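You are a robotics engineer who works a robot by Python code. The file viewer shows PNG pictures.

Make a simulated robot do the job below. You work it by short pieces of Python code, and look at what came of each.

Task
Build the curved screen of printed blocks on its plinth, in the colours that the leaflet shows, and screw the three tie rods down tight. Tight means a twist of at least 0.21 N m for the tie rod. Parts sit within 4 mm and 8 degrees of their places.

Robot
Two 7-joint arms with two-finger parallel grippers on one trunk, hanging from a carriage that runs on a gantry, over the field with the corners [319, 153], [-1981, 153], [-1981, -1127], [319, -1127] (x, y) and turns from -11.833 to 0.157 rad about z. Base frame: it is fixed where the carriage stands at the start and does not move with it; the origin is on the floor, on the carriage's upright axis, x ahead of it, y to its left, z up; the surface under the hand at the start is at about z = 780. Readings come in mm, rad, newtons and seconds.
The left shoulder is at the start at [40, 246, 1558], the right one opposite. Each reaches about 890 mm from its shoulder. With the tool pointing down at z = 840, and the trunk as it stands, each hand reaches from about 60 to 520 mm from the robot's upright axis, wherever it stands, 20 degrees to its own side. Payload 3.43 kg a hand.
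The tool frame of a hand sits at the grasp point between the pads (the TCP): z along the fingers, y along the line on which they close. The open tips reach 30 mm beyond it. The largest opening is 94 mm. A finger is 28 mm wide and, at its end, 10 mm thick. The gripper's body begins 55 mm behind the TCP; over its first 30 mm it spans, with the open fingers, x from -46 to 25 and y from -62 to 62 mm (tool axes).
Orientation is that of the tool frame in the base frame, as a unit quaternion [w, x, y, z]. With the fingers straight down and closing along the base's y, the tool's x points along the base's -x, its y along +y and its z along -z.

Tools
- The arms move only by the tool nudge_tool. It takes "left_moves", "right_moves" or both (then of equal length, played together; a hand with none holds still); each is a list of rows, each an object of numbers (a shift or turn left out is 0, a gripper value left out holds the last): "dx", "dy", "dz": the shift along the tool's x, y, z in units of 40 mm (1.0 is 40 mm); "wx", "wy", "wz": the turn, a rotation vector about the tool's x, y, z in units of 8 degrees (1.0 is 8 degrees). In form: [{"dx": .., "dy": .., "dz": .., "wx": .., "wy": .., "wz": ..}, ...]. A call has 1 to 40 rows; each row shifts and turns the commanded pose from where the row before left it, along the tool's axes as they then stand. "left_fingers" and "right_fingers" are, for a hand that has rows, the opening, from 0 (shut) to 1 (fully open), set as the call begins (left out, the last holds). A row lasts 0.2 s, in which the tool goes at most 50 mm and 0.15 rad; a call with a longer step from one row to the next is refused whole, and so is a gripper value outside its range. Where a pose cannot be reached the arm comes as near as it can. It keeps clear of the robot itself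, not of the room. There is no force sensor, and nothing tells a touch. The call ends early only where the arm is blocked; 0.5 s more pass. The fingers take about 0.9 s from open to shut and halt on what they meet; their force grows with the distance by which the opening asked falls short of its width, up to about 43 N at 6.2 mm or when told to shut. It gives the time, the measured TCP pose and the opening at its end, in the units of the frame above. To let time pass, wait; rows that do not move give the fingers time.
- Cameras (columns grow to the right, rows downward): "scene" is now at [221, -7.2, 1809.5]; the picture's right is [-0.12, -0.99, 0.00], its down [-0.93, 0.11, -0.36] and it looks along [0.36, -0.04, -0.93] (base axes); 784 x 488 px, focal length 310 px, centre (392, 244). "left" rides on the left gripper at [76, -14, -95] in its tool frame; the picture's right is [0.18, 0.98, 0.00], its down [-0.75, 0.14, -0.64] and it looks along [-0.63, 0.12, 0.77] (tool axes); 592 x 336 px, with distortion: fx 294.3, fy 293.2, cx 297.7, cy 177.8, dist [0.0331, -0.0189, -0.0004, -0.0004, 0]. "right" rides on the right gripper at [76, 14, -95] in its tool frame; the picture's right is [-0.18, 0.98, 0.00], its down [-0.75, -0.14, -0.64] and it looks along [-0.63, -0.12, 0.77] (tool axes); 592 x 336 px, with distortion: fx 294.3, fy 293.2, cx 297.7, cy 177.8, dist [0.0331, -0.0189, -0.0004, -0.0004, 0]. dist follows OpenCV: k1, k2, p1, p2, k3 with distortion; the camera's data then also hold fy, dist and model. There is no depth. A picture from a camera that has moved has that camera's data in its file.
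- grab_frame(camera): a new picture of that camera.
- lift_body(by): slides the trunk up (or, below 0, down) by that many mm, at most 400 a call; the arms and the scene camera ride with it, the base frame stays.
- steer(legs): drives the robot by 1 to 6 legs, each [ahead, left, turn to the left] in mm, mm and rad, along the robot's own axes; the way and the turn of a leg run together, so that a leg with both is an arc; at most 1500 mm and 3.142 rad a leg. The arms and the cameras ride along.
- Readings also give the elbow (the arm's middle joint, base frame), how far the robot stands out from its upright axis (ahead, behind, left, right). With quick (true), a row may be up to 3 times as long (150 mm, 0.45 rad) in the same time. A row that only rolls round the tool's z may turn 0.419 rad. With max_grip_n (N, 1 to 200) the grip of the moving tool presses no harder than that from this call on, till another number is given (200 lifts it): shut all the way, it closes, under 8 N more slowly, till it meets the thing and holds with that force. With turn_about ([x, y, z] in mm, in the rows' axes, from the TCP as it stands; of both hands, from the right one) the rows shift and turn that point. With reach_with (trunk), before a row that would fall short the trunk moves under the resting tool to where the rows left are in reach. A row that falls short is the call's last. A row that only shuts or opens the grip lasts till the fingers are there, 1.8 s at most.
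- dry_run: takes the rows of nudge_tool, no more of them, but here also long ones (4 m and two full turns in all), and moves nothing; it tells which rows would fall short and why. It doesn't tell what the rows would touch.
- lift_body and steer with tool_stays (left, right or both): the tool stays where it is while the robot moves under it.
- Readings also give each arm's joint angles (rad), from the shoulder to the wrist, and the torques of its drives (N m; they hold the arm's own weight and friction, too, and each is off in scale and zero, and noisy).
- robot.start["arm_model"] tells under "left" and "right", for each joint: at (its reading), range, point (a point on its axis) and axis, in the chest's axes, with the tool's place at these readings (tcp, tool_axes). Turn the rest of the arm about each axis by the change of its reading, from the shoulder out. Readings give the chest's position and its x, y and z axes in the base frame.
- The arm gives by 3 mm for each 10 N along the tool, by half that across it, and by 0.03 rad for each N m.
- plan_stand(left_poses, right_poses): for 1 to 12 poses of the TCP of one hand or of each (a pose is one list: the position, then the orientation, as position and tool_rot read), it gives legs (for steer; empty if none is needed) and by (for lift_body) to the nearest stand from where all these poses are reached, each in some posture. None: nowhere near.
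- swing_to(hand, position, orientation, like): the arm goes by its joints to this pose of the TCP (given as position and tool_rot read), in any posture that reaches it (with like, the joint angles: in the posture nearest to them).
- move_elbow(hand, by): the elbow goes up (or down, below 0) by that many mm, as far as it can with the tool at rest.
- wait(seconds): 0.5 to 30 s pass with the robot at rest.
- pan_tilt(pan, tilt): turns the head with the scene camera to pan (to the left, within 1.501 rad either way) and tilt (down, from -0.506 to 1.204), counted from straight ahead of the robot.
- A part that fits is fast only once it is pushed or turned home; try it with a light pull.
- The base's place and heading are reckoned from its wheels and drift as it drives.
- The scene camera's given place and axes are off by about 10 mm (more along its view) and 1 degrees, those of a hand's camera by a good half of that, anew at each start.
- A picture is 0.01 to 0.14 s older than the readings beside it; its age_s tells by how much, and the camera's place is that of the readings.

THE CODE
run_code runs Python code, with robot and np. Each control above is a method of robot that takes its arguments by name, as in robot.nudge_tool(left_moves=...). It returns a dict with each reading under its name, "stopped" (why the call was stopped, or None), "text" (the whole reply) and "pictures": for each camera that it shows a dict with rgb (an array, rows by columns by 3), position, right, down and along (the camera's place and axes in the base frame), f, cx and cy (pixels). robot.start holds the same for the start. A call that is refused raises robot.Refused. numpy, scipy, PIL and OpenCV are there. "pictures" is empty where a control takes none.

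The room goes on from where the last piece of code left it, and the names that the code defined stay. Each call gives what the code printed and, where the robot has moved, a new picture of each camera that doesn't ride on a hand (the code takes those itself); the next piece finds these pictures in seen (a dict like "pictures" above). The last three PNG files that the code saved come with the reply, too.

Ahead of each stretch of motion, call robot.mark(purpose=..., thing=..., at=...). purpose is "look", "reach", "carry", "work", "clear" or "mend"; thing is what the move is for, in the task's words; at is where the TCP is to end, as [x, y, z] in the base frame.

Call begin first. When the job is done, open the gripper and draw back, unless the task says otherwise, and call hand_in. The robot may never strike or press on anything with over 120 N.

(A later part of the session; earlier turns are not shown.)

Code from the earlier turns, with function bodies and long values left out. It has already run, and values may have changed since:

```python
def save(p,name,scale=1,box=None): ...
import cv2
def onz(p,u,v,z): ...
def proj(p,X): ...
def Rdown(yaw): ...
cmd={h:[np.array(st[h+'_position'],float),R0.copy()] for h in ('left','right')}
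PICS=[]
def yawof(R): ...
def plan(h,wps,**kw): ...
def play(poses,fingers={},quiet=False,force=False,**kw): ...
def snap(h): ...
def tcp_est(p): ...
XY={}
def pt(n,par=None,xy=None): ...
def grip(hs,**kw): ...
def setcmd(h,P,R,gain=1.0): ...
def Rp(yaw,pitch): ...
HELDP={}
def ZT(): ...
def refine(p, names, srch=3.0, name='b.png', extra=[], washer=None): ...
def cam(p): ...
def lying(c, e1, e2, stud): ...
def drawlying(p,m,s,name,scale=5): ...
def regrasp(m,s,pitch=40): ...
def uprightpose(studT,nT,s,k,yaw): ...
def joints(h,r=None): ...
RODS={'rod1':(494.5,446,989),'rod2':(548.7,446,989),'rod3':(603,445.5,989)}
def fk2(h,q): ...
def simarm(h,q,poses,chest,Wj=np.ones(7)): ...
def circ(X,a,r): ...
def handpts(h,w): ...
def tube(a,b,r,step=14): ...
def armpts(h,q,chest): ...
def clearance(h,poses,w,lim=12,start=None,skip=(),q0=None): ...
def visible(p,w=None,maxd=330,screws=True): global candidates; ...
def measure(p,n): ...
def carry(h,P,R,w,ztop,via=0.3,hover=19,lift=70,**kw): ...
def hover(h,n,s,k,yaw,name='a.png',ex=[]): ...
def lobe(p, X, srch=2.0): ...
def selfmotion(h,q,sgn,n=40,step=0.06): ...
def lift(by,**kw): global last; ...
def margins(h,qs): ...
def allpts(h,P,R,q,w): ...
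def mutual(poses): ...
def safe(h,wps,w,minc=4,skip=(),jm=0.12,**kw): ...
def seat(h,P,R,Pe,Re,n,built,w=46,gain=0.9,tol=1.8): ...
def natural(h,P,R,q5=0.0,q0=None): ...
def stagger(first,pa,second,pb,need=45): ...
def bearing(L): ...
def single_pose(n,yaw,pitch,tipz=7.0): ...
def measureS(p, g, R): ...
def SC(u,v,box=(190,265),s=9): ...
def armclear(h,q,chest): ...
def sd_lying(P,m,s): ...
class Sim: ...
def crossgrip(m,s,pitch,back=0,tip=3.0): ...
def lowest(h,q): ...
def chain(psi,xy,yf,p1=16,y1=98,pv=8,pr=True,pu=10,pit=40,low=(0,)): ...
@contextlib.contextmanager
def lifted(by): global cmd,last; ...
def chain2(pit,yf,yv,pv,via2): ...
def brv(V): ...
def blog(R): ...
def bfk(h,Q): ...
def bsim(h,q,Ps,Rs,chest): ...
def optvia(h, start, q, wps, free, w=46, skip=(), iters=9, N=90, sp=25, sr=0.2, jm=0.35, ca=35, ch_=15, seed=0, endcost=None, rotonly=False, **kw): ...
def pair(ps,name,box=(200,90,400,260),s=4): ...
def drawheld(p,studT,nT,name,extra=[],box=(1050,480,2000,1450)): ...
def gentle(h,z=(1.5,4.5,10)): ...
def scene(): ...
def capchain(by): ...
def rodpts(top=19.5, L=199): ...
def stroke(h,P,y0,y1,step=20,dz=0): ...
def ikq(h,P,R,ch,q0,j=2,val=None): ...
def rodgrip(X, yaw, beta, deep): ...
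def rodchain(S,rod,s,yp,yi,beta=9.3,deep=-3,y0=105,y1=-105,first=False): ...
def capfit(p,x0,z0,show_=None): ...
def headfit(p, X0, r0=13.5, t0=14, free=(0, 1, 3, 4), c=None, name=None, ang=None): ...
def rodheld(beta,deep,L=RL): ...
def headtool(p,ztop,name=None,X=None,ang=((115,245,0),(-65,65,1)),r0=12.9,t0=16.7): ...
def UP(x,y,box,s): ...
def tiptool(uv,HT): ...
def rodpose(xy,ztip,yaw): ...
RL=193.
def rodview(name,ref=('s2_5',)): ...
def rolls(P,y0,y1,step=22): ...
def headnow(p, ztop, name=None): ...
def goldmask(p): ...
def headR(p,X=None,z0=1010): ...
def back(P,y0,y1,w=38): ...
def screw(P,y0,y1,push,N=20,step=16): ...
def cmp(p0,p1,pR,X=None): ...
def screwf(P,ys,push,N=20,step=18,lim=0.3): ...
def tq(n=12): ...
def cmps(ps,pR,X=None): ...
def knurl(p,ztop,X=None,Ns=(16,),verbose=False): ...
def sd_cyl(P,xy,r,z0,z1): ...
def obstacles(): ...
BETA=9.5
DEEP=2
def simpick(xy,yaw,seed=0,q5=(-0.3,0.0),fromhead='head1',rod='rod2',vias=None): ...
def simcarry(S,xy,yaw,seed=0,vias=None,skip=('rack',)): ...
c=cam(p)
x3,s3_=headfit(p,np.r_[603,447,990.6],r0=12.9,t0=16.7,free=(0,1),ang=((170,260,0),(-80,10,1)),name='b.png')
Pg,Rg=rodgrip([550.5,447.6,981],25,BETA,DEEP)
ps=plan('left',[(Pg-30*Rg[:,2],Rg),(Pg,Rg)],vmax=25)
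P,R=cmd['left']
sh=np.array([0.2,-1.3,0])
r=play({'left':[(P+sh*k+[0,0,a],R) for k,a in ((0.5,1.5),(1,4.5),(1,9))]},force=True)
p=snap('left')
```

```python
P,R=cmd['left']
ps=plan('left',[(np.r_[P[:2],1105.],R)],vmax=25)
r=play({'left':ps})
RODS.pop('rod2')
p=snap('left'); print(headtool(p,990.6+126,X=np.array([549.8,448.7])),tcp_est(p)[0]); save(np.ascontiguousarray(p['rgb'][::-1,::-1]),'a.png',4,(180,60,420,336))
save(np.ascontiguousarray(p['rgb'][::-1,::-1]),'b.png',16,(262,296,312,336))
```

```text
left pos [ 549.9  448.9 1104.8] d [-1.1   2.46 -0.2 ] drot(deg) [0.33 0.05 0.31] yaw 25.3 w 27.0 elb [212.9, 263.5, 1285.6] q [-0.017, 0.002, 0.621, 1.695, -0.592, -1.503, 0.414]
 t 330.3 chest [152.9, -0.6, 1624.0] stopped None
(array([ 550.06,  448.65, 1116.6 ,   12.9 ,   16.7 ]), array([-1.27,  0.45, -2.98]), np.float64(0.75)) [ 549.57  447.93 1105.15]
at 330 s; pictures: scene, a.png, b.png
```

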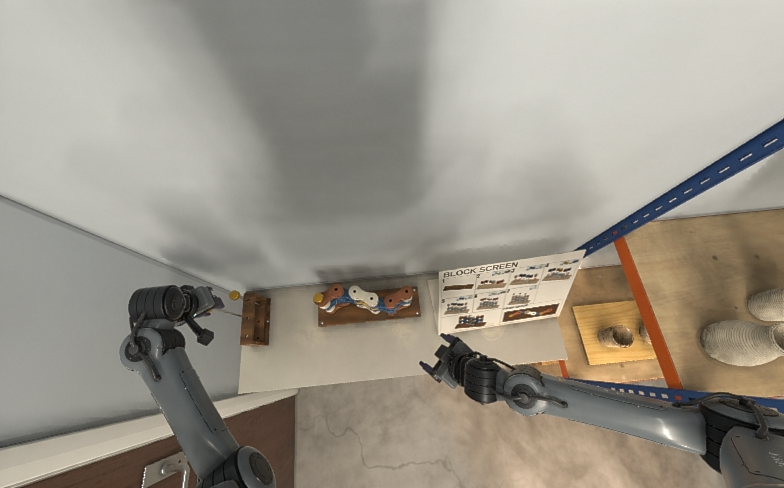

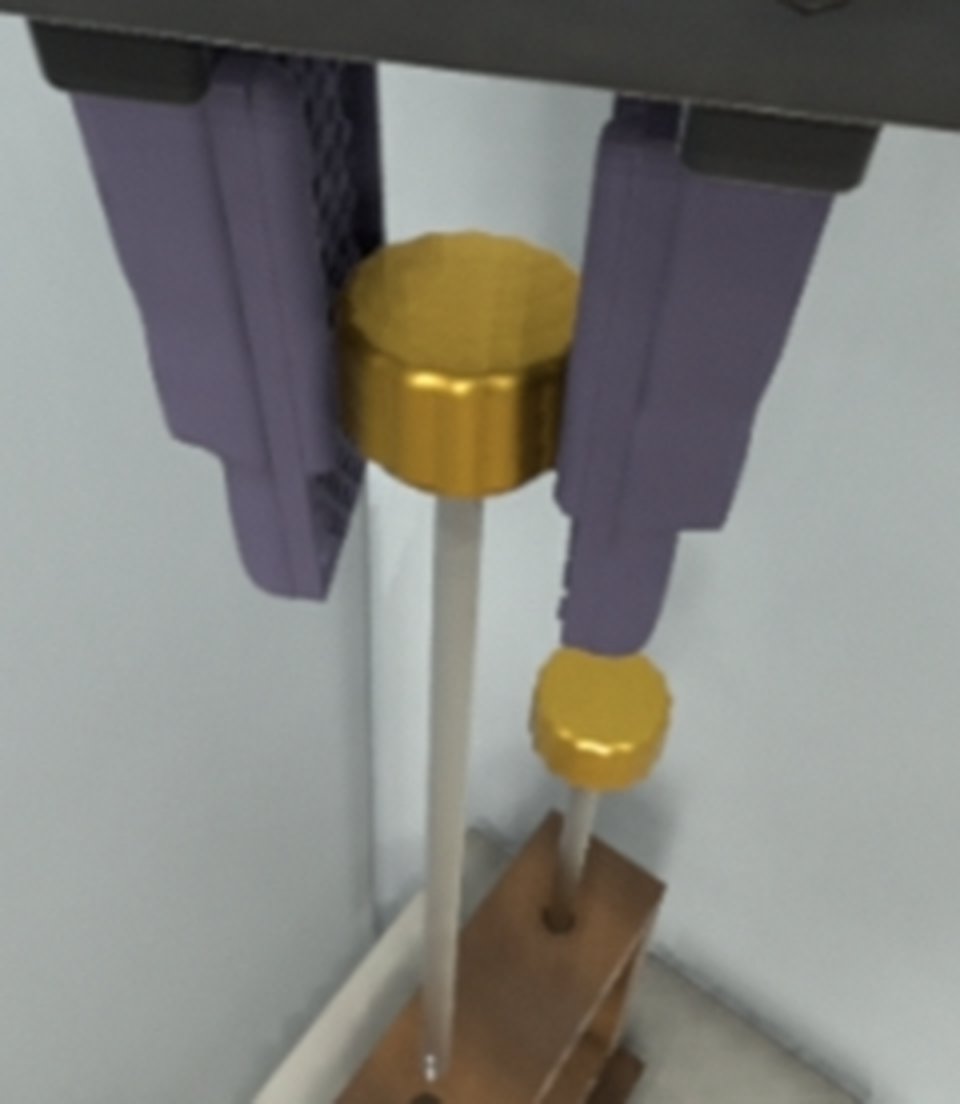

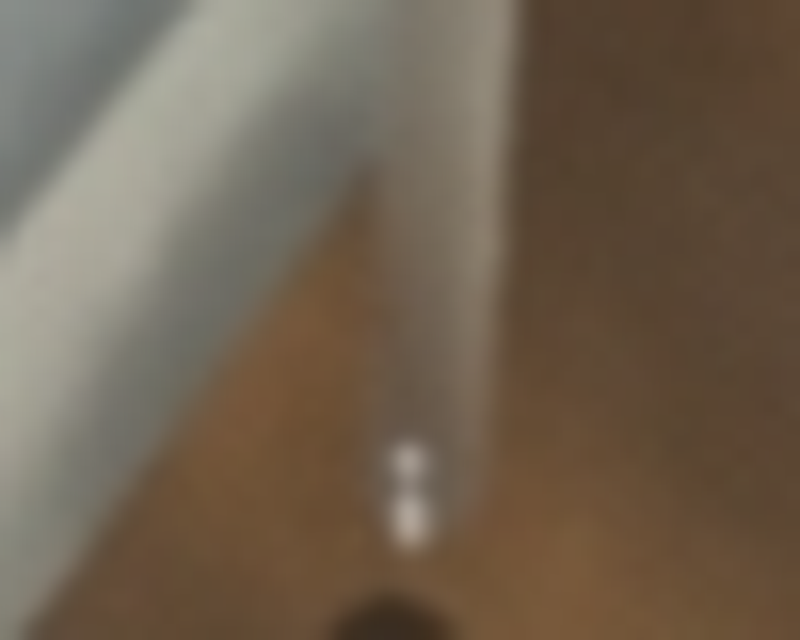

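```python
p1_=[q_ for q_ in PICS if q_['hand']=='left' and abs(q_['r'].get('clock',0)-243.3)<0.1][0]
def br(p):
    a=p['rgb'][::-1,::-1][296:336,270:305].astype(float); g=(a[...,2]/(a[...,0]+5)); g=np.clip((g-0.4)/0.6,0,1)*255
    return np.hstack([cv2.resize(np.ascontiguousarray(a.astype(np.uint8)),None,fx=12,fy=12,interpolation=cv2.INTER_CUBIC),cv2.resize(np.dstack([g]*3).astype(np.uint8),None,fx=12,fy=12,interpolation=cv2.INTER_CUBIC)])
save(np.vstack([br(p1_),br(p)]),'a.png')
HT=np.array([-1.3,0.,-3.0]); TT,nR=tiptool(UP(427,497,(262,296),16),HT); print(TT,nR,np.degrees(np.arctan2(nR[0],nR[2])))
x3,s3_=headfit(p,np.r_[603,447,990.6],r0=12.9,t0=16.7,free=(0,1),ang=((95,265,0),(-80,80,1)),name='b.png'); print(x3,s3_,'hole3',onz(cam(p),*UP(559,919,(180,60),4),892))
```

```text
[ 31.85  -2.25 184.07] [ 0.17 -0.01  0.98] 10.048510458743829
[602.83 446.75 990.6   12.9   16.7 ] 0.51 hole3 [603.67 446.99 892.  ]
at 330 s; pictures: a.png, b.png
```

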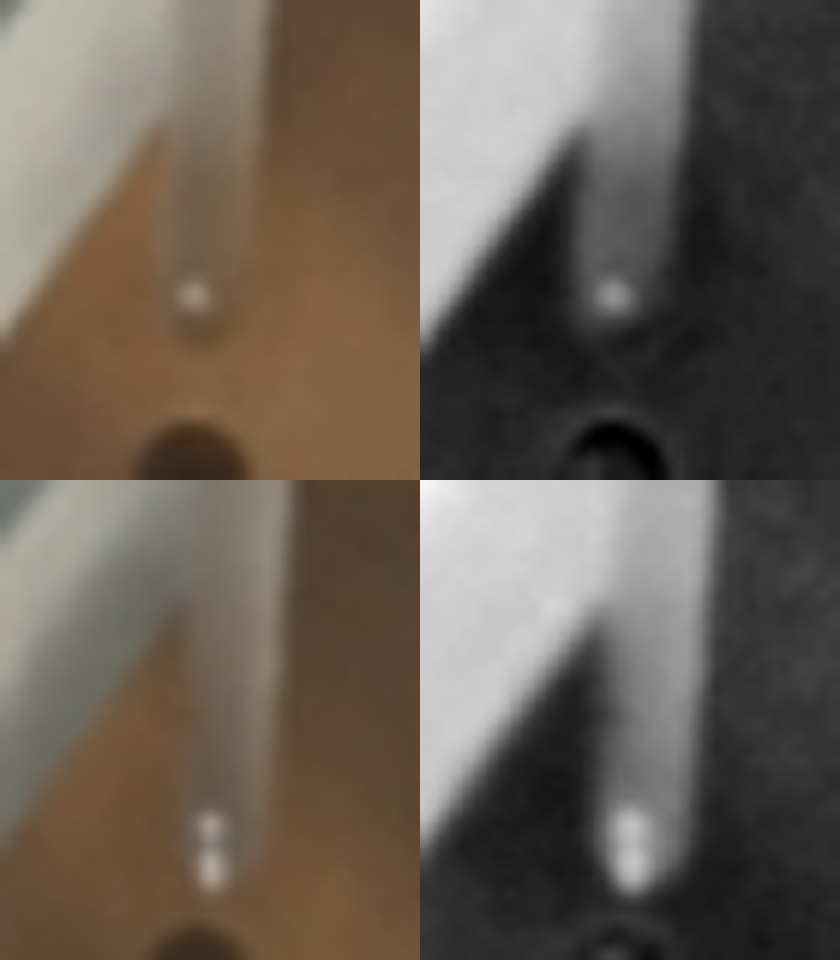

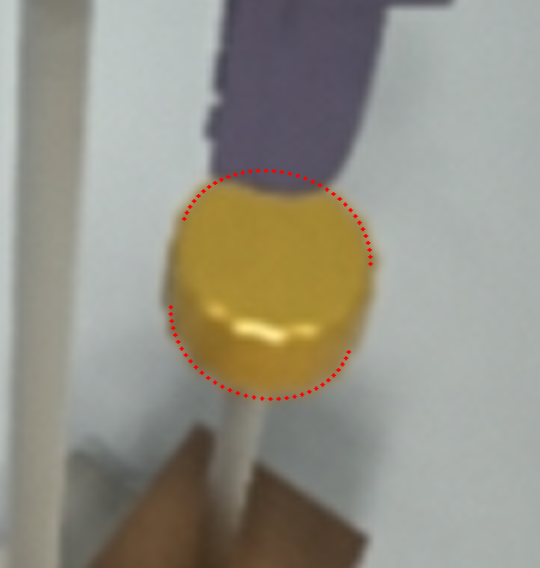

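```python
RODS['rod3']=(602.8,446.6,989)
HELDP['left']=rodheld(10.05,3.0,RL)+[-1.3,0,0]
HX=np.array(XY['s3']); 
def trycarry(vs,yaw,xy,zt=998,blend=70,pr=True):
    S=Sim('left'); Pe,Re=rodpose(np.array(xy),zt,yaw); ps=S.go('carry',vs+[(Pe,Re)],27,blend=blend,lim=25,pr=pr) if False else S.go('carry',vs+[(Pe,Re)],27,blend=blend,pr=pr)
    return S,ps
for yaw in (-18,-10):
  for v1,v2 in (((535,320,1150),(515,165,1188)),((525,280,1165),(520,140,1190)),((530,300,1160),(510,150,1188))):
    S,ps=trycarry([(np.array(v1,float),Rp(14,12)),(np.array(v2,float),Rp(yaw+8,12))],yaw,HX); print('   ',clearance('left',ps,27,lim=22)[:5])
```

```text
carry      10 [-0.01 -0.16 -0.13  1.88 -0.77 -1.77  0.54] m 0.24 j2 [(9.6, 'held', 'cW', 'row 9')]
    [(9.6, 'held', 'cW', 'row 9'), (16.6, 'held', 'cL', 'row 6'), (17.9, 'held', 'rack', 'row 0'), (20.8, 'held', 'head1', 'row 6')]
carry      10 [-0.01 -0.16 -0.13  1.88 -0.75 -1.77  0.53] m 0.24 j6 [(9.6, 'held', 'cW', 'row 9')]
    [(9.6, 'held', 'cW', 'row 9'), (16.9, 'held', 'cL', 'row 6'), (17.9, 'held', 'rack', 'row 0'), (21.0, 'held', 'head1', 'row 6')]
carry      11 [-0.01 -0.16 -0.13  1.88 -0.76 -1.77  0.54] m 0.24 j6 [(9.6, 'held', 'cW', 'row 10')]
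    [(9.6, 'held', 'cW', 'row 10'), (17.7, 'held', 'rack', 'row 0'), (21.9, 'held', 'cL', 'row 6')]
carry      10 [-0.   -0.12 -0.18  1.88 -0.71 -1.77  0.68] m 0.24 j6 [(9.6, 'held', 'cW', 'row 9')]
    [(9.6, 'held', 'cW', 'row 9'), (16.5, 'held', 'cL', 'row 6'), (17.9, 'held', 'rack', 'row 0'), (20.7, 'held', 'head1', 'row 6')]
carry      10 [-0.   -0.12 -0.18  1.88 -0.71 -1.77  0.68] m 0.24 j6 [(9.6, 'held', 'cW', 'row 9')]
    [(9.6, 'held', 'cW', 'row 9'), (16.8, 'held', 'cL', 'row 6'), (17.9, 'held', 'rack', 'row 0'), (20.9, 'held', 'head1', 'row 6')]
carry      11 [-0.   -0.12 -0.18  1.88 -0.71 -1.77  0.68] m 0.24 j6 [(9.6, 'held', 'cW', 'row 10')]
    [(9.6, 'held', 'cW', 'row 10'), (17.7, 'held', 'rack', 'row 0'), (22.0, 'held', 'cL', 'row 6')]
at 330 s; pictures: none, as the robot has not moved
```

```python
YAW=-10
S,ps=trycarry([(np.array((525,280,1165.)),Rp(14,12)),(np.array((518,142,1189.)),Rp(YAW+8,12))],YAW,HX,zt=997.5)
hp=HELDP.pop('left'); S.go('feed',[rodpose(HX,834.5,YAW)],27); U3=np.r_[HX,1023.2]; S.go('unlean',[(U3,Rdown(YAW))],42)
for y0,y1 in ((YAW,108),(108,-115),(-115,108),(108,-125)):
    pp=rolls(U3,y0,y1); cl=clearance('left',pp,38,lim=20,start=(S.P,S.R),q0=S.q); S.q=clearance.q[-1]; S.P,S.R=pp[-1]; print(y0,y1,S.q.round(2),margins('left',clearance.q).round(2),[c for c in cl if c[1]!='fingers'][:4])
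HELDP['left']=hp
print(mutual({'left':ps}))
r=play({'left':ps})
p,P,R=rodview('a.png',('s2_5','s4_5'))
pR=snap('right'); save(np.ascontiguousarray(pR['rgb'][::-1,::-1]),'b.png',6,(180,30,330,150))
```

```text
carry      10 [-0.   -0.12 -0.18  1.88 -0.71 -1.77  0.68] m 0.24 j6 [(9.1, 'held', 'cW', 'row 9')]
feed       6 [ 0.13  0.2  -0.57  1.44 -0.51 -1.24  0.89] m 0.30 j6 [(3.6, 'fingers', 'cW', 'row 5')]
unlean     2 [ 0.16  0.05 -0.37  1.3  -0.67 -1.4   0.84] m 0.45 j2 [(4.0, 'fingers', 'cW', 'row 0'), (7.1, 'fingers', 'cL', 'row 1')]
-10 108 [ 0.07 -0.08 -0.38  1.35  0.34 -1.44  1.94] [1.22 0.32 2.18 1.15 0.89 0.56 1.06] []
108 -115 [ 0.46  0.23 -0.79  1.17 -1.18 -1.05 -0.19] [1.22 0.34 1.77 1.13 0.29 0.56 1.17] []
-115 108 [ 0.07 -0.07 -0.38  1.35  0.32 -1.44  1.95] [1.22 0.33 1.83 1.14 0.3  0.56 1.05] []
108 -125 [ 0.49  0.25 -0.86  1.17 -1.18 -1.   -0.31] [1.22 0.34 1.71 1.13 0.28 0.56 1.16] [(25.3, 'arm', 'wall', 'row 11')]
(np.float64(221.5), 8)
left pos [ 578.6   97.1 1185. ] d [ 1.03  0.89 -2.32] drot(deg) [ 0.06 -0.04  0.27] yaw -9.9 w 27.0 elb [222.4, 204.6, 1289.9] q [-0.003, -0.103, -0.197, 1.878, -0.689, -1.759, 0.682]
 t 332.6 chest [153.0, -0.6, 1624.1] stopped None
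refined [ 575.17   95.06 1186.51] shift [-2.65 -1.47  1.11 -0.09  0.3  -0.33] res {'s2_5': 1.65, 's4_5': 2.4} vs cmd [-2.41 -1.14 -0.81]
 head [ 575.9   94.9 1189.7] tip [576.2  95.2 999.7]
at 333 s; pictures: scene, a.png, b.png
```

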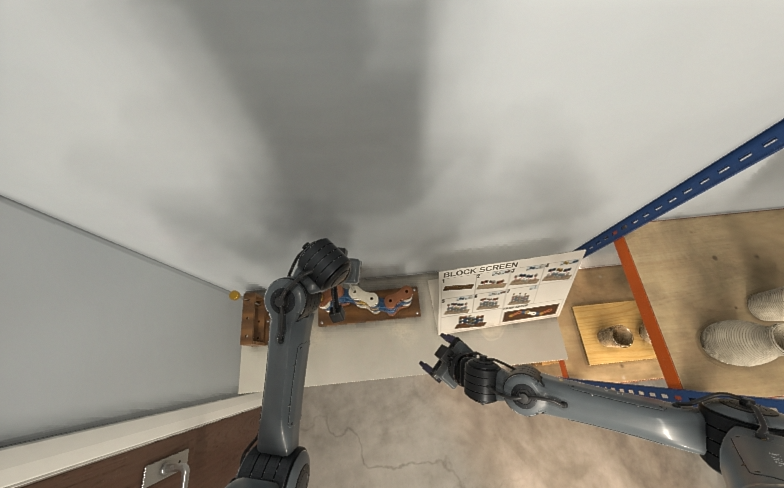

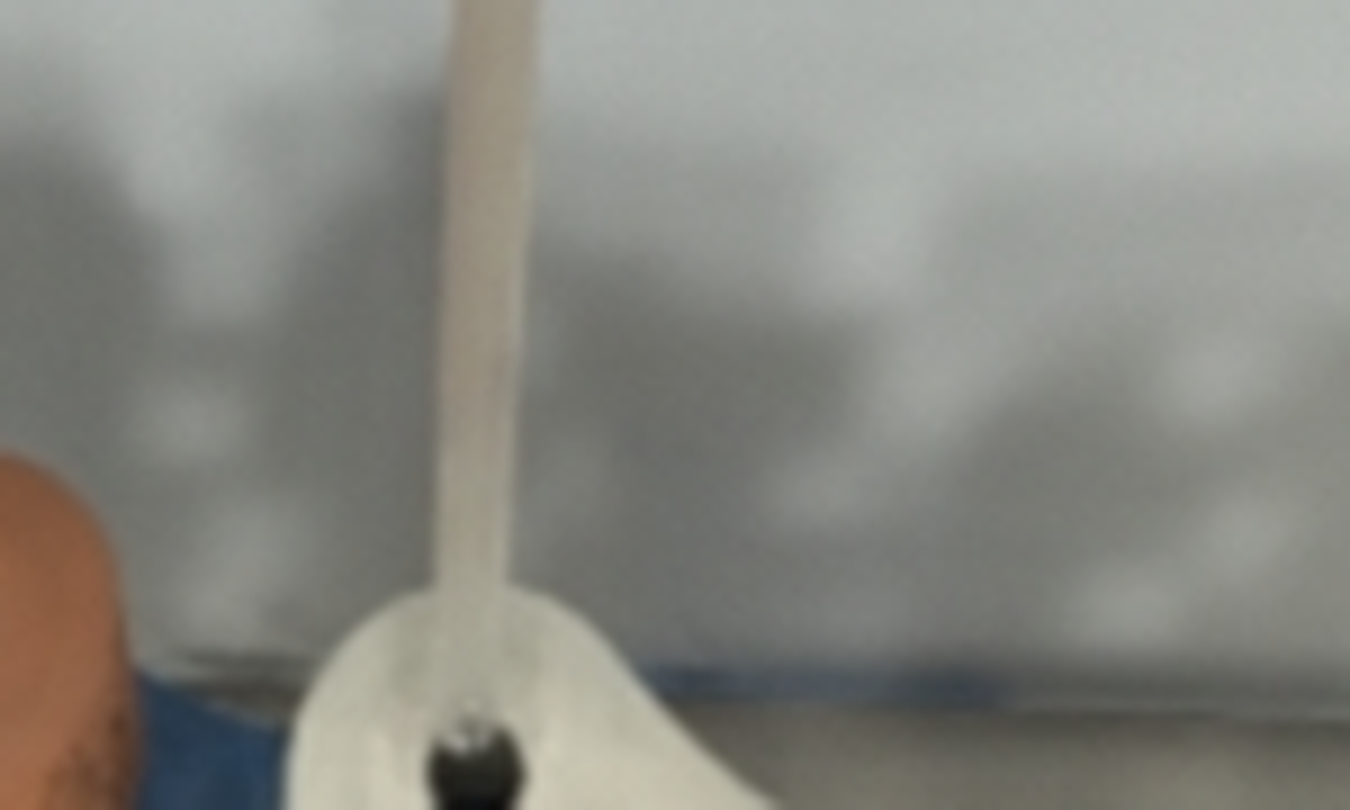

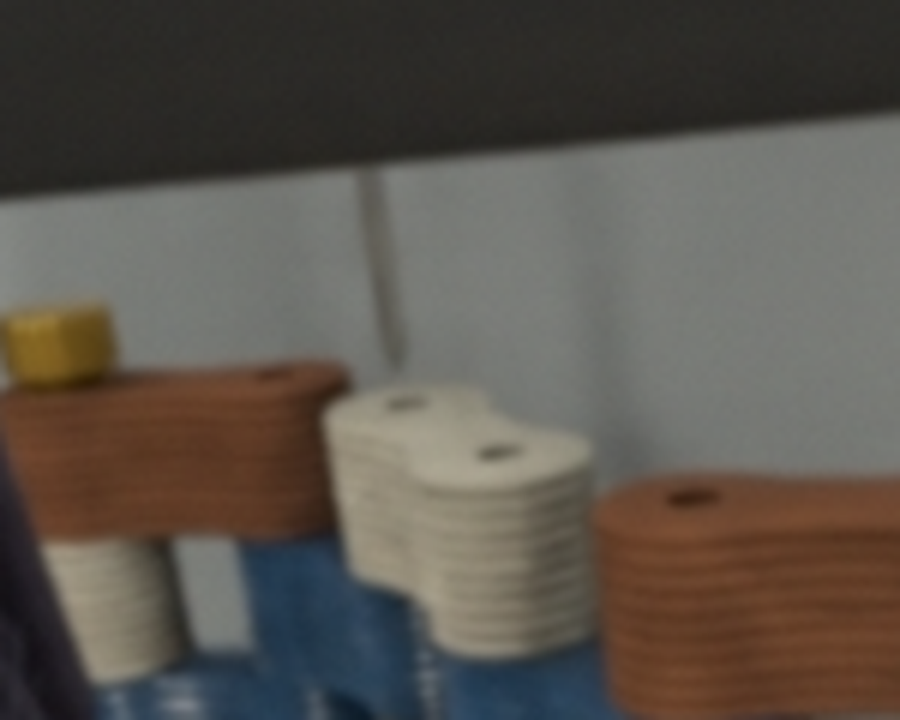

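```python
p.pop('ref',None); c=cam(p); P,R=tcp_est(p); print('tcp est',P,'tip',P+R@TT,'head',P+R@HT)
img=np.ascontiguousarray(p['rgb'][::-1,::-1]); save(img,'a.png',20,(268,306,308,336))
print(np.array([591,335])-proj(c,np.r_[HX,988.6])[0], np.array([591,335])-proj(c,P+R@TT)[0])
g=img[320:336,278:298].astype(float).mean(2); print(g.round().astype(int))
```

```text
tcp est [ 577.82   96.53 1185.4 ] tip [578.91  96.73 998.58] head [ 578.55   96.36 1188.58]
[288.82 332.06] [288.22 326.59]
[[173 169 159 153 150 153 157 161 161 159 159 158 160 160 162 161 160 161 162 170]
 [172 168 160 154 155 156 160 162 161 159 158 158 157 159 164 164 166 164 168 174]
 [171 167 161 156 156 159 161 163 162 160 156 156 155 159 164 167 166 166 172 179]
 [171 168 167 162 159 159 161 163 160 155 155 155 154 155 164 167 168 170 176 181]
 [172 170 170 167 163 163 165 162 158 152 153 161 153 152 163 170 172 174 178 182]
 [173 173 171 171 169 171 168 161 155 150 139 139 143 150 160 174 177 176 178 183]
 [179 177 174 170 170 170 165 158 153 141 124 118 128 131 135 154 173 176 178 185]
 [185 183 175 172 171 171 160 145 145 144 126 112 123 111  92 113 155 174 176 186]
 [189 192 180 173 174 173 152 119 125 145 143 113 115  89  63  75 129 171 181 192]
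 [190 192 185 178 180 176 139  84  75  97 105  83  76  61  51  55 102 166 187 194]
 [188 192 187 181 183 173 117  58  42  52  58  54  48  45  47  46  82 150 189 194]
 [192 193 189 184 183 172 108  49  37  35  38  40  39  41  41  41  66 133 186 194]
 [192 195 193 184 186 174 110  48  30  31  33  34  34  34  35  34  60 128 185 195]
 [193 194 194 191 189 181 126  58  31  29  31  33  34  33  31  31  74 147 189 198]
 [192 195 194 194 194 190 149  79  36  25  23  25  25  24  23  35  94 168 195 195]
 [191 193 195 193 195 193 162  91  36  17  16  17  17  13  16  49 119 180 197 194]]
at 333 s; pictures: a.png
```

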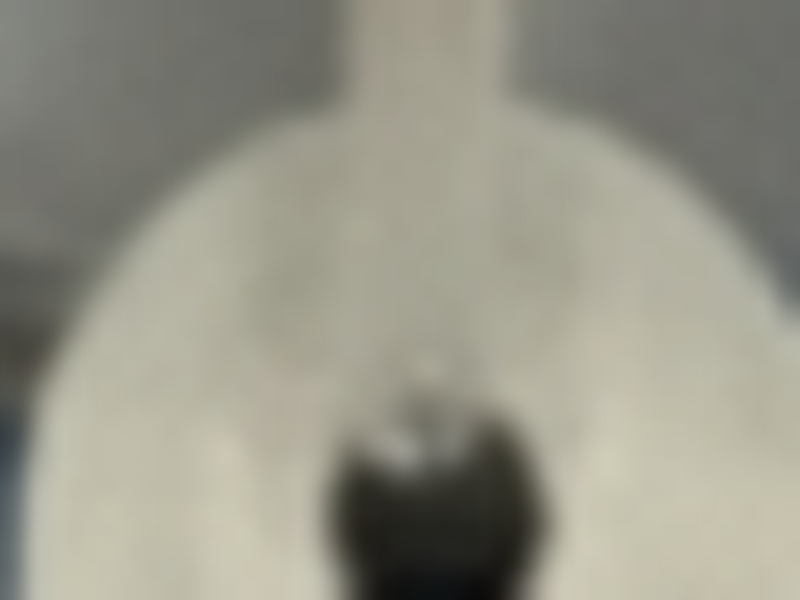

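```python
XC=HX+[-0.5,-1.2]
r=play({'left':[rodpose(XC,z,YAW) for z in (995,989,979,968,960,958)]})
def rodview2(name):
    p=snap('left'); P,R=tcp_est(p); c=cam(p); print('head',(P+R@HT).round(1),'tip',(P+R@TT).round(1))
    uv=np.array([591,335])-proj(c,np.r_[HX,988.6])[0]; u,v=int(uv[0]),int(uv[1]); v0=min(v-45,336-90); print('hole px',uv)
    save(np.ascontiguousarray(p['rgb'][::-1,::-1]),name,9,(u-50,v0,u+100,v0+90)); return p
p=rodview2('a.png'); print(headtool(p,tcp_est(p)[0][2]+11.4,X=HX)[1])
for n in ('s2_5','s4_5'): print(n,np.array([591,335])-proj(cam(p),pt(n))[0])
```

```text
left pos [ 577.5   96.2 1146.4] d [ 0.43  1.19 -1.42] drot(deg) [ 0.05 -0.15  0.27] yaw -9.9 w 27.0 elb [223.5, 237.2, 1285.5] q [0.005, -0.01, -0.265, 1.791, -0.668, -1.635, 0.756]
 t 334.2 chest [153.0, -0.5, 1624.1] stopped None
head [ 577.8   95.8 1149.8] tip [578.4  96.2 959.8]
hole px [289.01 311.81]
[-1.4   0.5  -2.89]
s2_5 [223.49 294.61]
s4_5 [355.68 352.74]
at 334 s; pictures: scene, a.png
```

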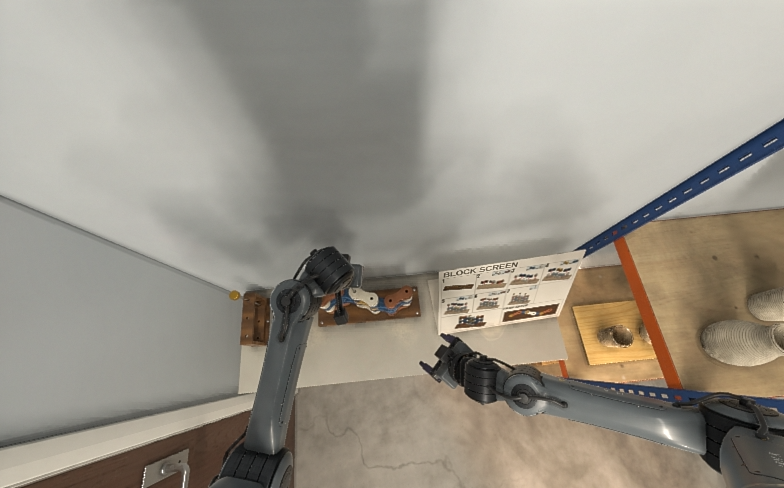

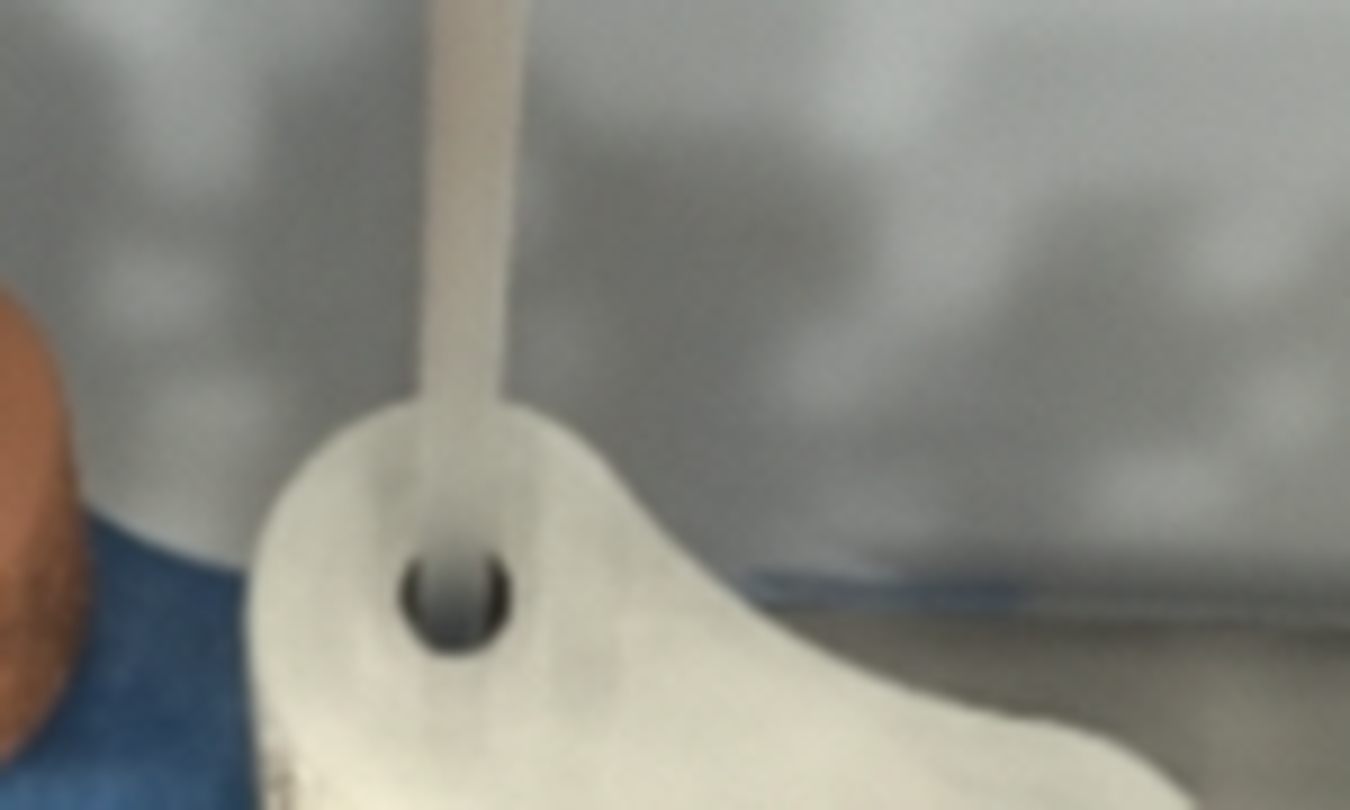

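```python
XC=HX+[-0.3,-1.3]
r=play({'left':plan('left',[rodpose(XC,883,YAW)],vmax=17)})
p=rodview2('a.png'); print(headtool(p,tcp_est(p)[0][2]+11.4,X=HX)[1]); refine(p,['s2_5','s4_5'],name=None)
```

```text
left pos [ 577.6   98.3 1070.8] d [ 0.33  3.39 -2.02] drot(deg) [ 0.05 -0.15  0.27] yaw -9.9 w 27.0 elb [246.7, 285.6, 1291.6] q [0.079, 0.152, -0.45, 1.581, -0.616, -1.388, 0.901]
 t 335.8 chest [153.0, -0.5, 1624.0] stopped None
head [ 578.4   96.8 1074.2] tip [578.8  97.2 884.2]
hole px [292.89 259.01]
[-1.38  0.49 -2.89]
refined [ 578.1    95.97 1070.69] shift [ 0.42 -0.96 -0.31 -0.22  0.01  0.2 ] res {'s2_5': 0.25, 's4_5': 0.2} vs cmd [ 0.82  1.06 -2.13]
at 336 s; pictures: scene, a.png
```

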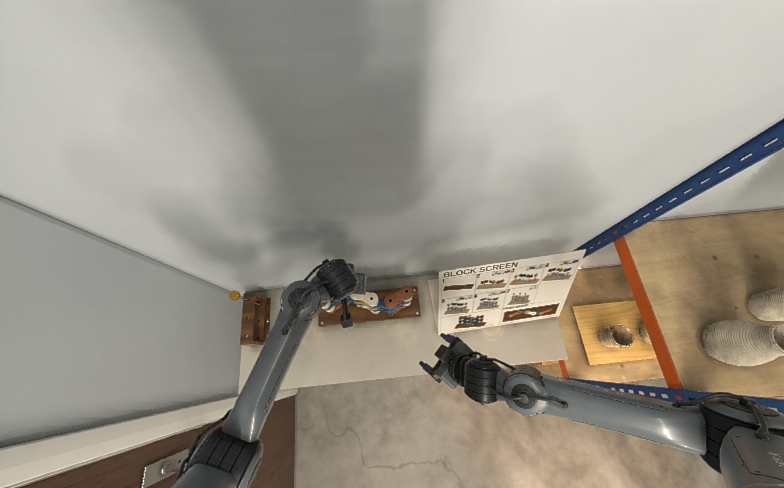

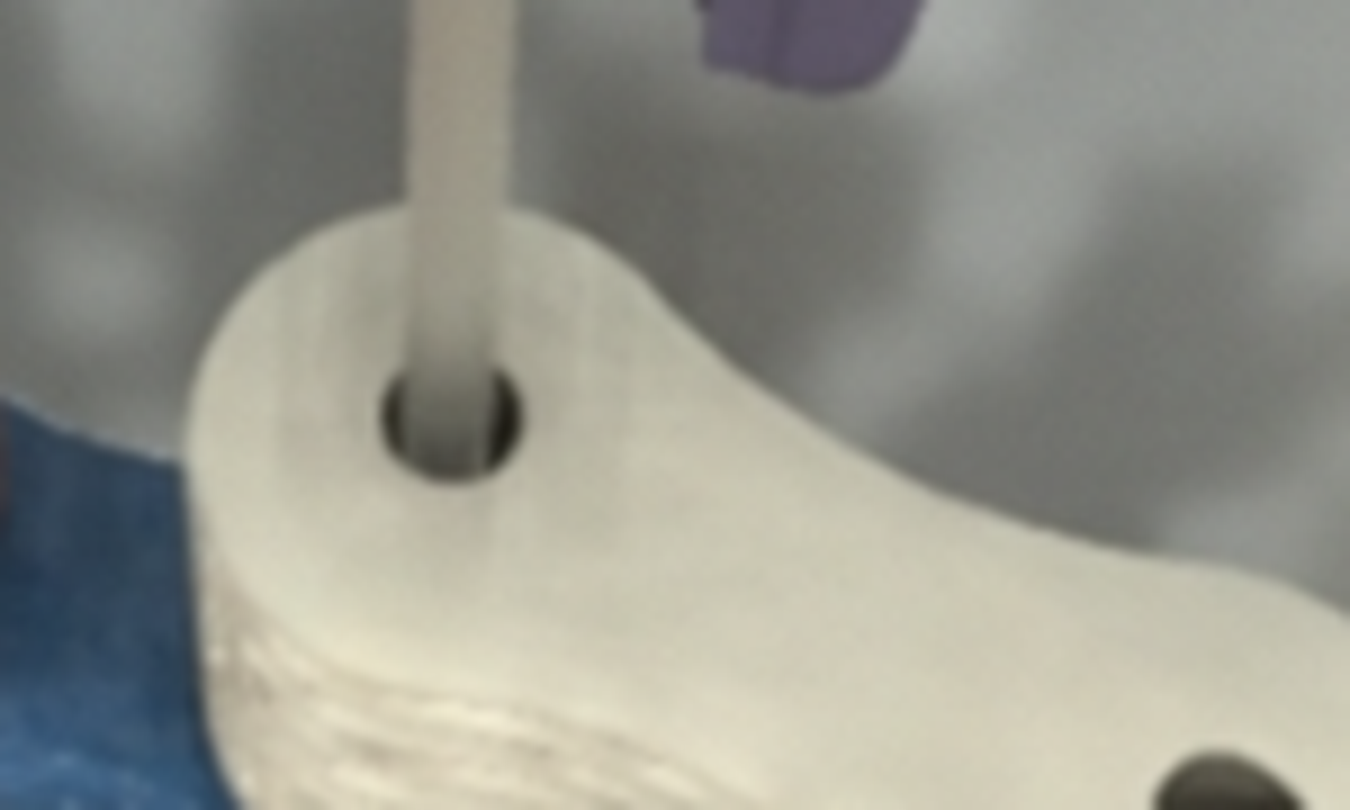

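```python
setcmd('left',*p['ref'])
ps=plan('left',[rodpose(HX,835.0,YAW)],vmax=15); hp=HELDP.pop('left'); print(clearance('left',ps,27))
r=play({'left':ps})
p=rodview2('a.png'); print(headtool(p,tcp_est(p)[0][2]+11.4,X=HX)[1]); refine(p,['s2_5','s4_5'],name=None)
pR=snap('right'); save(np.ascontiguousarray(pR['rgb'][::-1,::-1]),'b.png',6,(180,30,330,150))
```

```text
[(4.1, 'fingers', 'cW', 'row 4')]
left pos [ 577.6   96.6 1025.9] d [0.03 0.39 1.08] drot(deg) [-0.02 -0.03 -0.08] yaw -10.2 w 27.0 elb [262.6, 295.0, 1295.0] q [0.126, 0.202, -0.569, 1.447, -0.513, -1.243, 0.901]
 t 337.2 chest [152.9, -0.5, 1624.0] stopped None
head [ 577.5   95.9 1029.3] tip [577.8  95.8 839.3]
hole px [293.24 209.84]
[-1.32  0.5  -2.91]
refined [ 576.41   95.94 1025.9 ] shift [-0.35 -0.1  -0.19  0.03 -0.   -0.07] res {'s2_5': 0.05, 's4_5': 0.05} vs cmd [-1.17 -0.27  1.08]
at 337 s; pictures: scene, a.png, b.png
```

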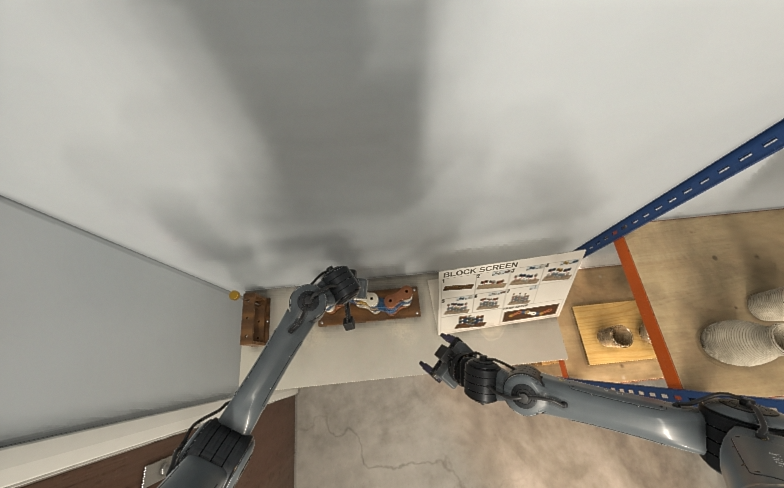

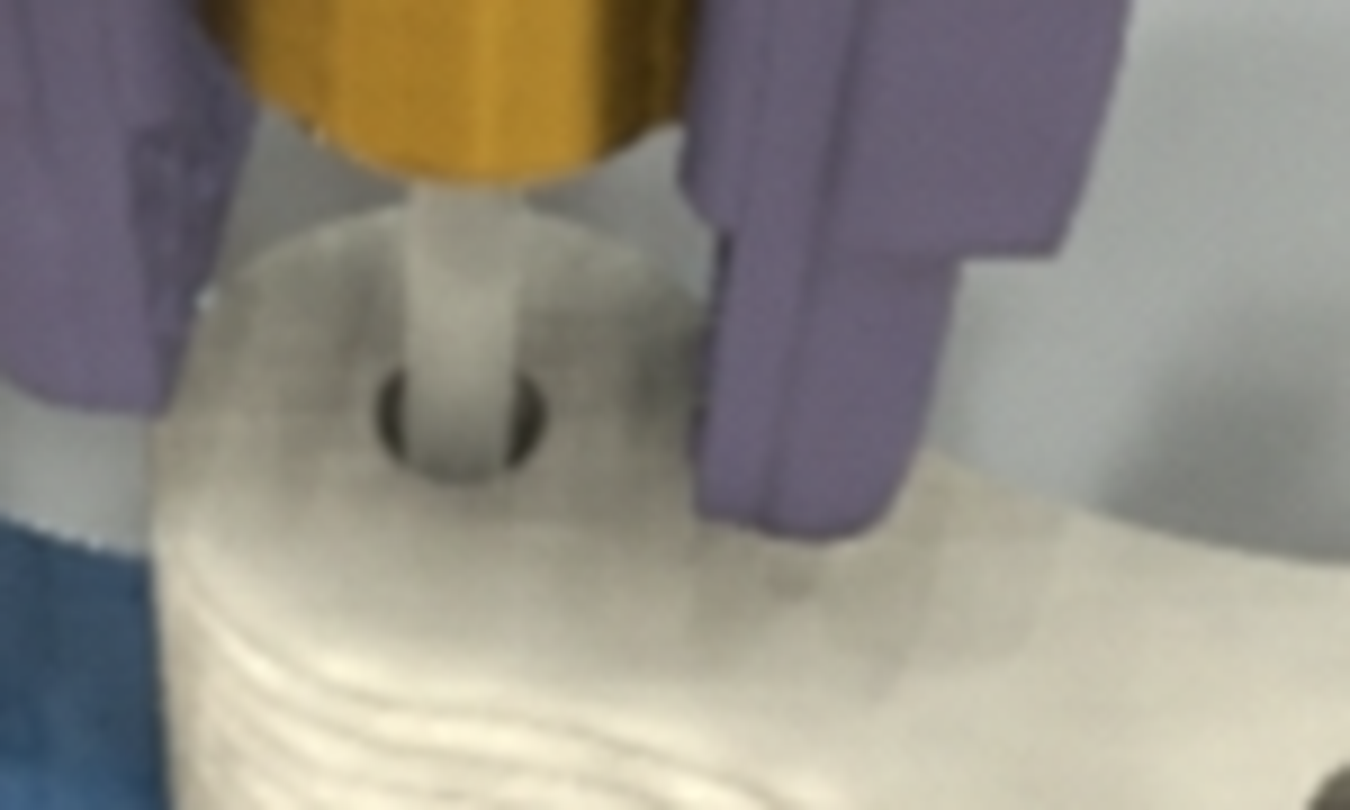

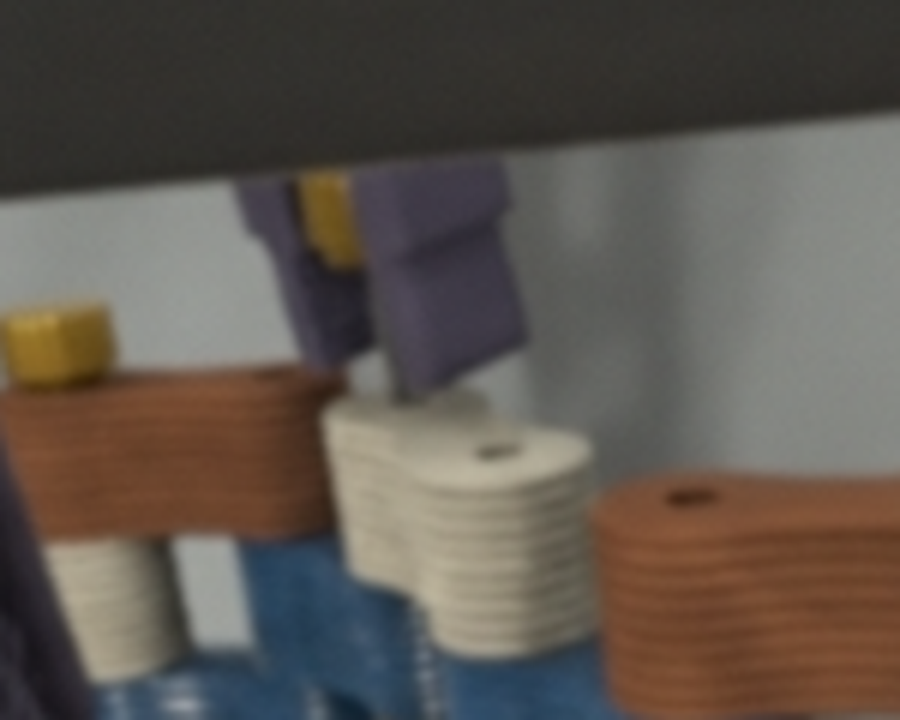

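```python
setcmd('left',*p['ref'],gain=0.5)
U3=np.r_[HX,1023.2]
robot.mark(purpose='work',thing='tie rod 2: screw down',at=U3.round(1).tolist())
P,R=cmd['left']; mid=plan('left',[(U3+[0,0,0.6],Rdown(YAW+8))],wmax=0.11)
ps=[(P.copy(),R)]+mid+rolls(U3,YAW+8,108,21)
print(len(mid),clearance('left',ps,38),margins('left',clearance.q).round(2))
r=play({'left':ps},{'left':38})
p=snap('left'); pR=snap('right'); print(headR(pR)); save(np.ascontiguousarray(p['rgb'][::-1,::-1]),'a.png',4,(170,70,420,300))
save(np.ascontiguousarray(pR['rgb'][::-1,::-1]),'b.png',6,(180,30,330,150))
print(headtool(p,1009.5,X=HX),tcp_est(p)[0]); 
for n in ('s2_5','s4_5','s5_5'): print(n,np.array([591,335])-proj(cam(p),pt(n))[0])
```

```text
4 [(4.6, 'fingers', 'cW', 'row 0'), (6.3, 'fingers', 'cL', 'row 6')] [1.22 0.32 2.   1.07 0.86 0.56 1.06]
left pos [ 578.8   97.1 1023.7] d [0.49 1.06 0.5 ] drot(deg) [-0.12  0.23  0.14] yaw 108.1 w 38.2 elb [243.8, 209.1, 1290.4] q [0.075, -0.079, -0.386, 1.347, 0.337, -1.443, 1.941]
 t 340.5 chest [153.0, -0.5, 1623.9] stopped None
[(990.1, 1008.9), (980.0, 986.5), (980.0, 986.2)]
(array([ 576.96,   97.24, 1009.5 ,   12.9 ,   16.7 ]), array([-1.21,  1.01, 23.01]), np.float64(0.63)) [ 578.41   96.42 1024.21]
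s2_5 [353.36 143.08]
s4_5 [194.07 255.28]
s5_5 [ 70.3  363.99]
at 341 s; pictures: scene, a.png, b.png
```

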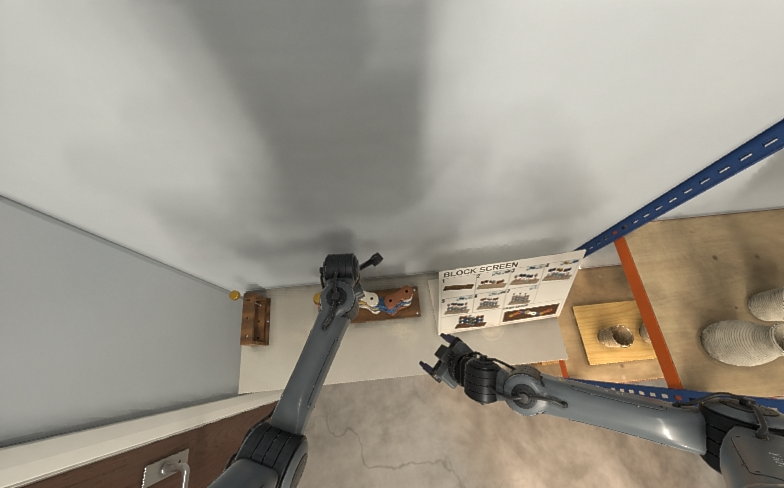

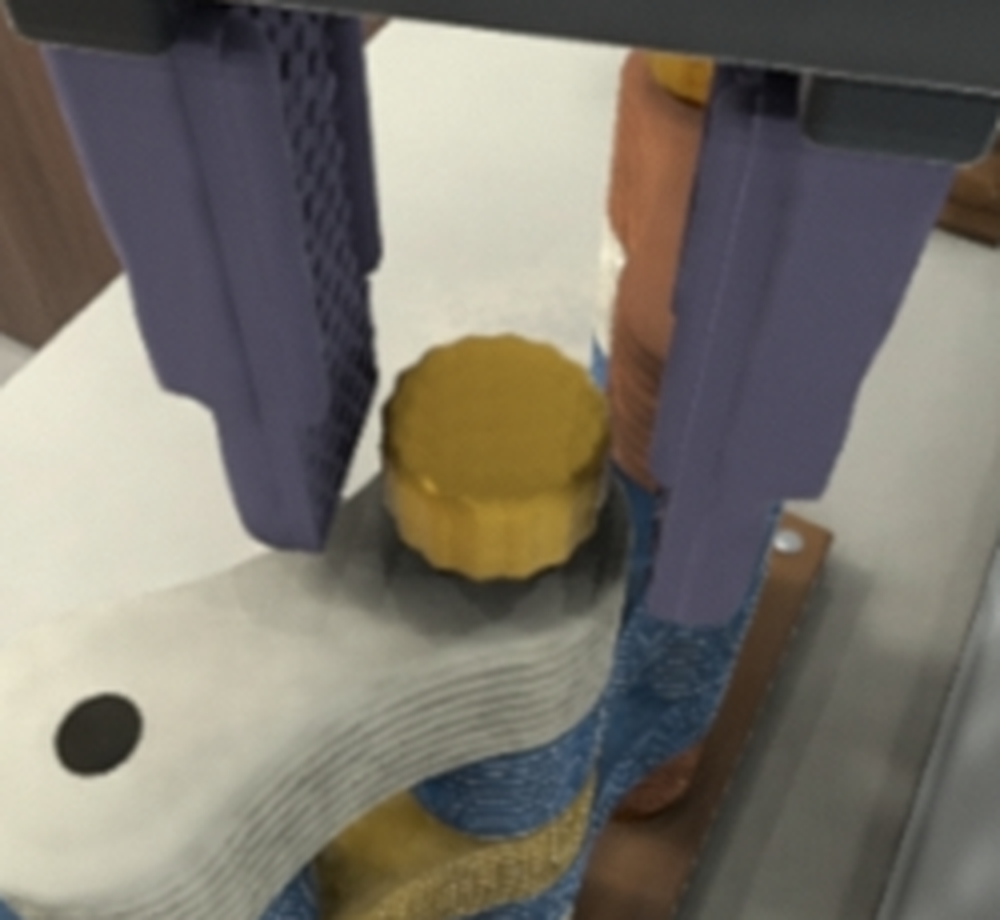

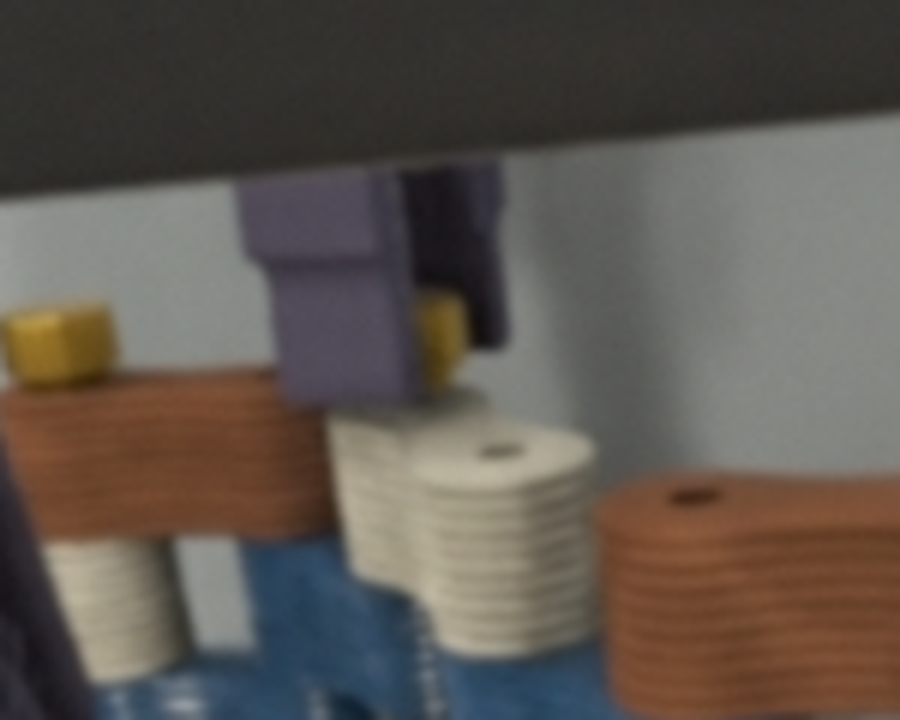

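```python
refine(p,['s4_5'],name=None); setcmd('left',*p['ref'],gain=0.5)
S=Sim('left')
for y0,y1 in ((108,-122),(-122,114)):
    pp=rolls(U3,y0,y1); cl=clearance('left',pp,38,lim=25,start=(S.P,S.R),q0=S.q); S.q=clearance.q[-1]; S.P,S.R=pp[-1]; print(y0,y1,S.q.round(2),margins('left',clearance.q).round(2),[c for c in cl if c[1]!='fingers'][:4])
print(mutual({'left':rolls(U3,108,-122)}))
p0,p1,pR=screw(U3,108,-122,1.5,step=17)
print(headR(pR)); cmps([p0,p1],pR)
def kn(ps,z=1007):
    for p in ps:
        y=yawof(tcp_est(p)[1]); k=knurl(p,z); print(round(y,1),list(k.values()),'rel',[round(float((v[1]-y)%22.5),1) for v in k.values()])
kn([p0,p1],1009)
```

```text
refined [ 578.99   95.67 1024.03] shift [ 0.58 -0.74 -0.18 -0.01 -0.04  0.05] res {'s4_5': 0.05} vs cmd [ 0.68 -0.37  0.83]
108 -122 [ 0.48  0.24 -0.83  1.17 -1.18 -1.02 -0.28] [1.22 0.34 1.73 1.13 0.28 0.56 1.17] [(21.9, 'body', 'wall', 'row 3'), (27.1, 'arm', 'wall', 'row 11')]
-122 114 [ 0.07 -0.08 -0.39  1.35  0.37 -1.44  2.01] [1.22 0.32 1.8  1.14 0.29 0.56 0.99] [(16.0, 'camera', 'wall', 'row 11'), (21.9, 'body', 'wall', 'row 8'), (32.1, 'arm', 'wall', 'row 0')]
(np.float64(162.8), 3)
t 345.5 w 27.5 26.9 tcp z 1023.0 -> 1023.2 head in tool [ 0.14 -0.22 13.  ] [-0.07  0.1  13.  ] j7 -0.05 -0.06 yaw -122.2 None
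   torques [15.47, 0.84, 3.72, 4.79, 0.06, -0.35, -0.06] q [0.482, 0.244, -0.843, 1.168, -1.182, -1.014, -0.278] xy [-0.8 -0.2]
[(989.4, 1008.4), (988.5, 1008.7), (989.2, 1009.0)]
108.1 [(0.22, 20.7), (0.16, 21.1)] rel [2.6, 3.0]
-122.2 [(0.2, 15.3), (0.11, 13.9)] rel [2.5, 1.1]
at 345 s; pictures: scene, a.png
```

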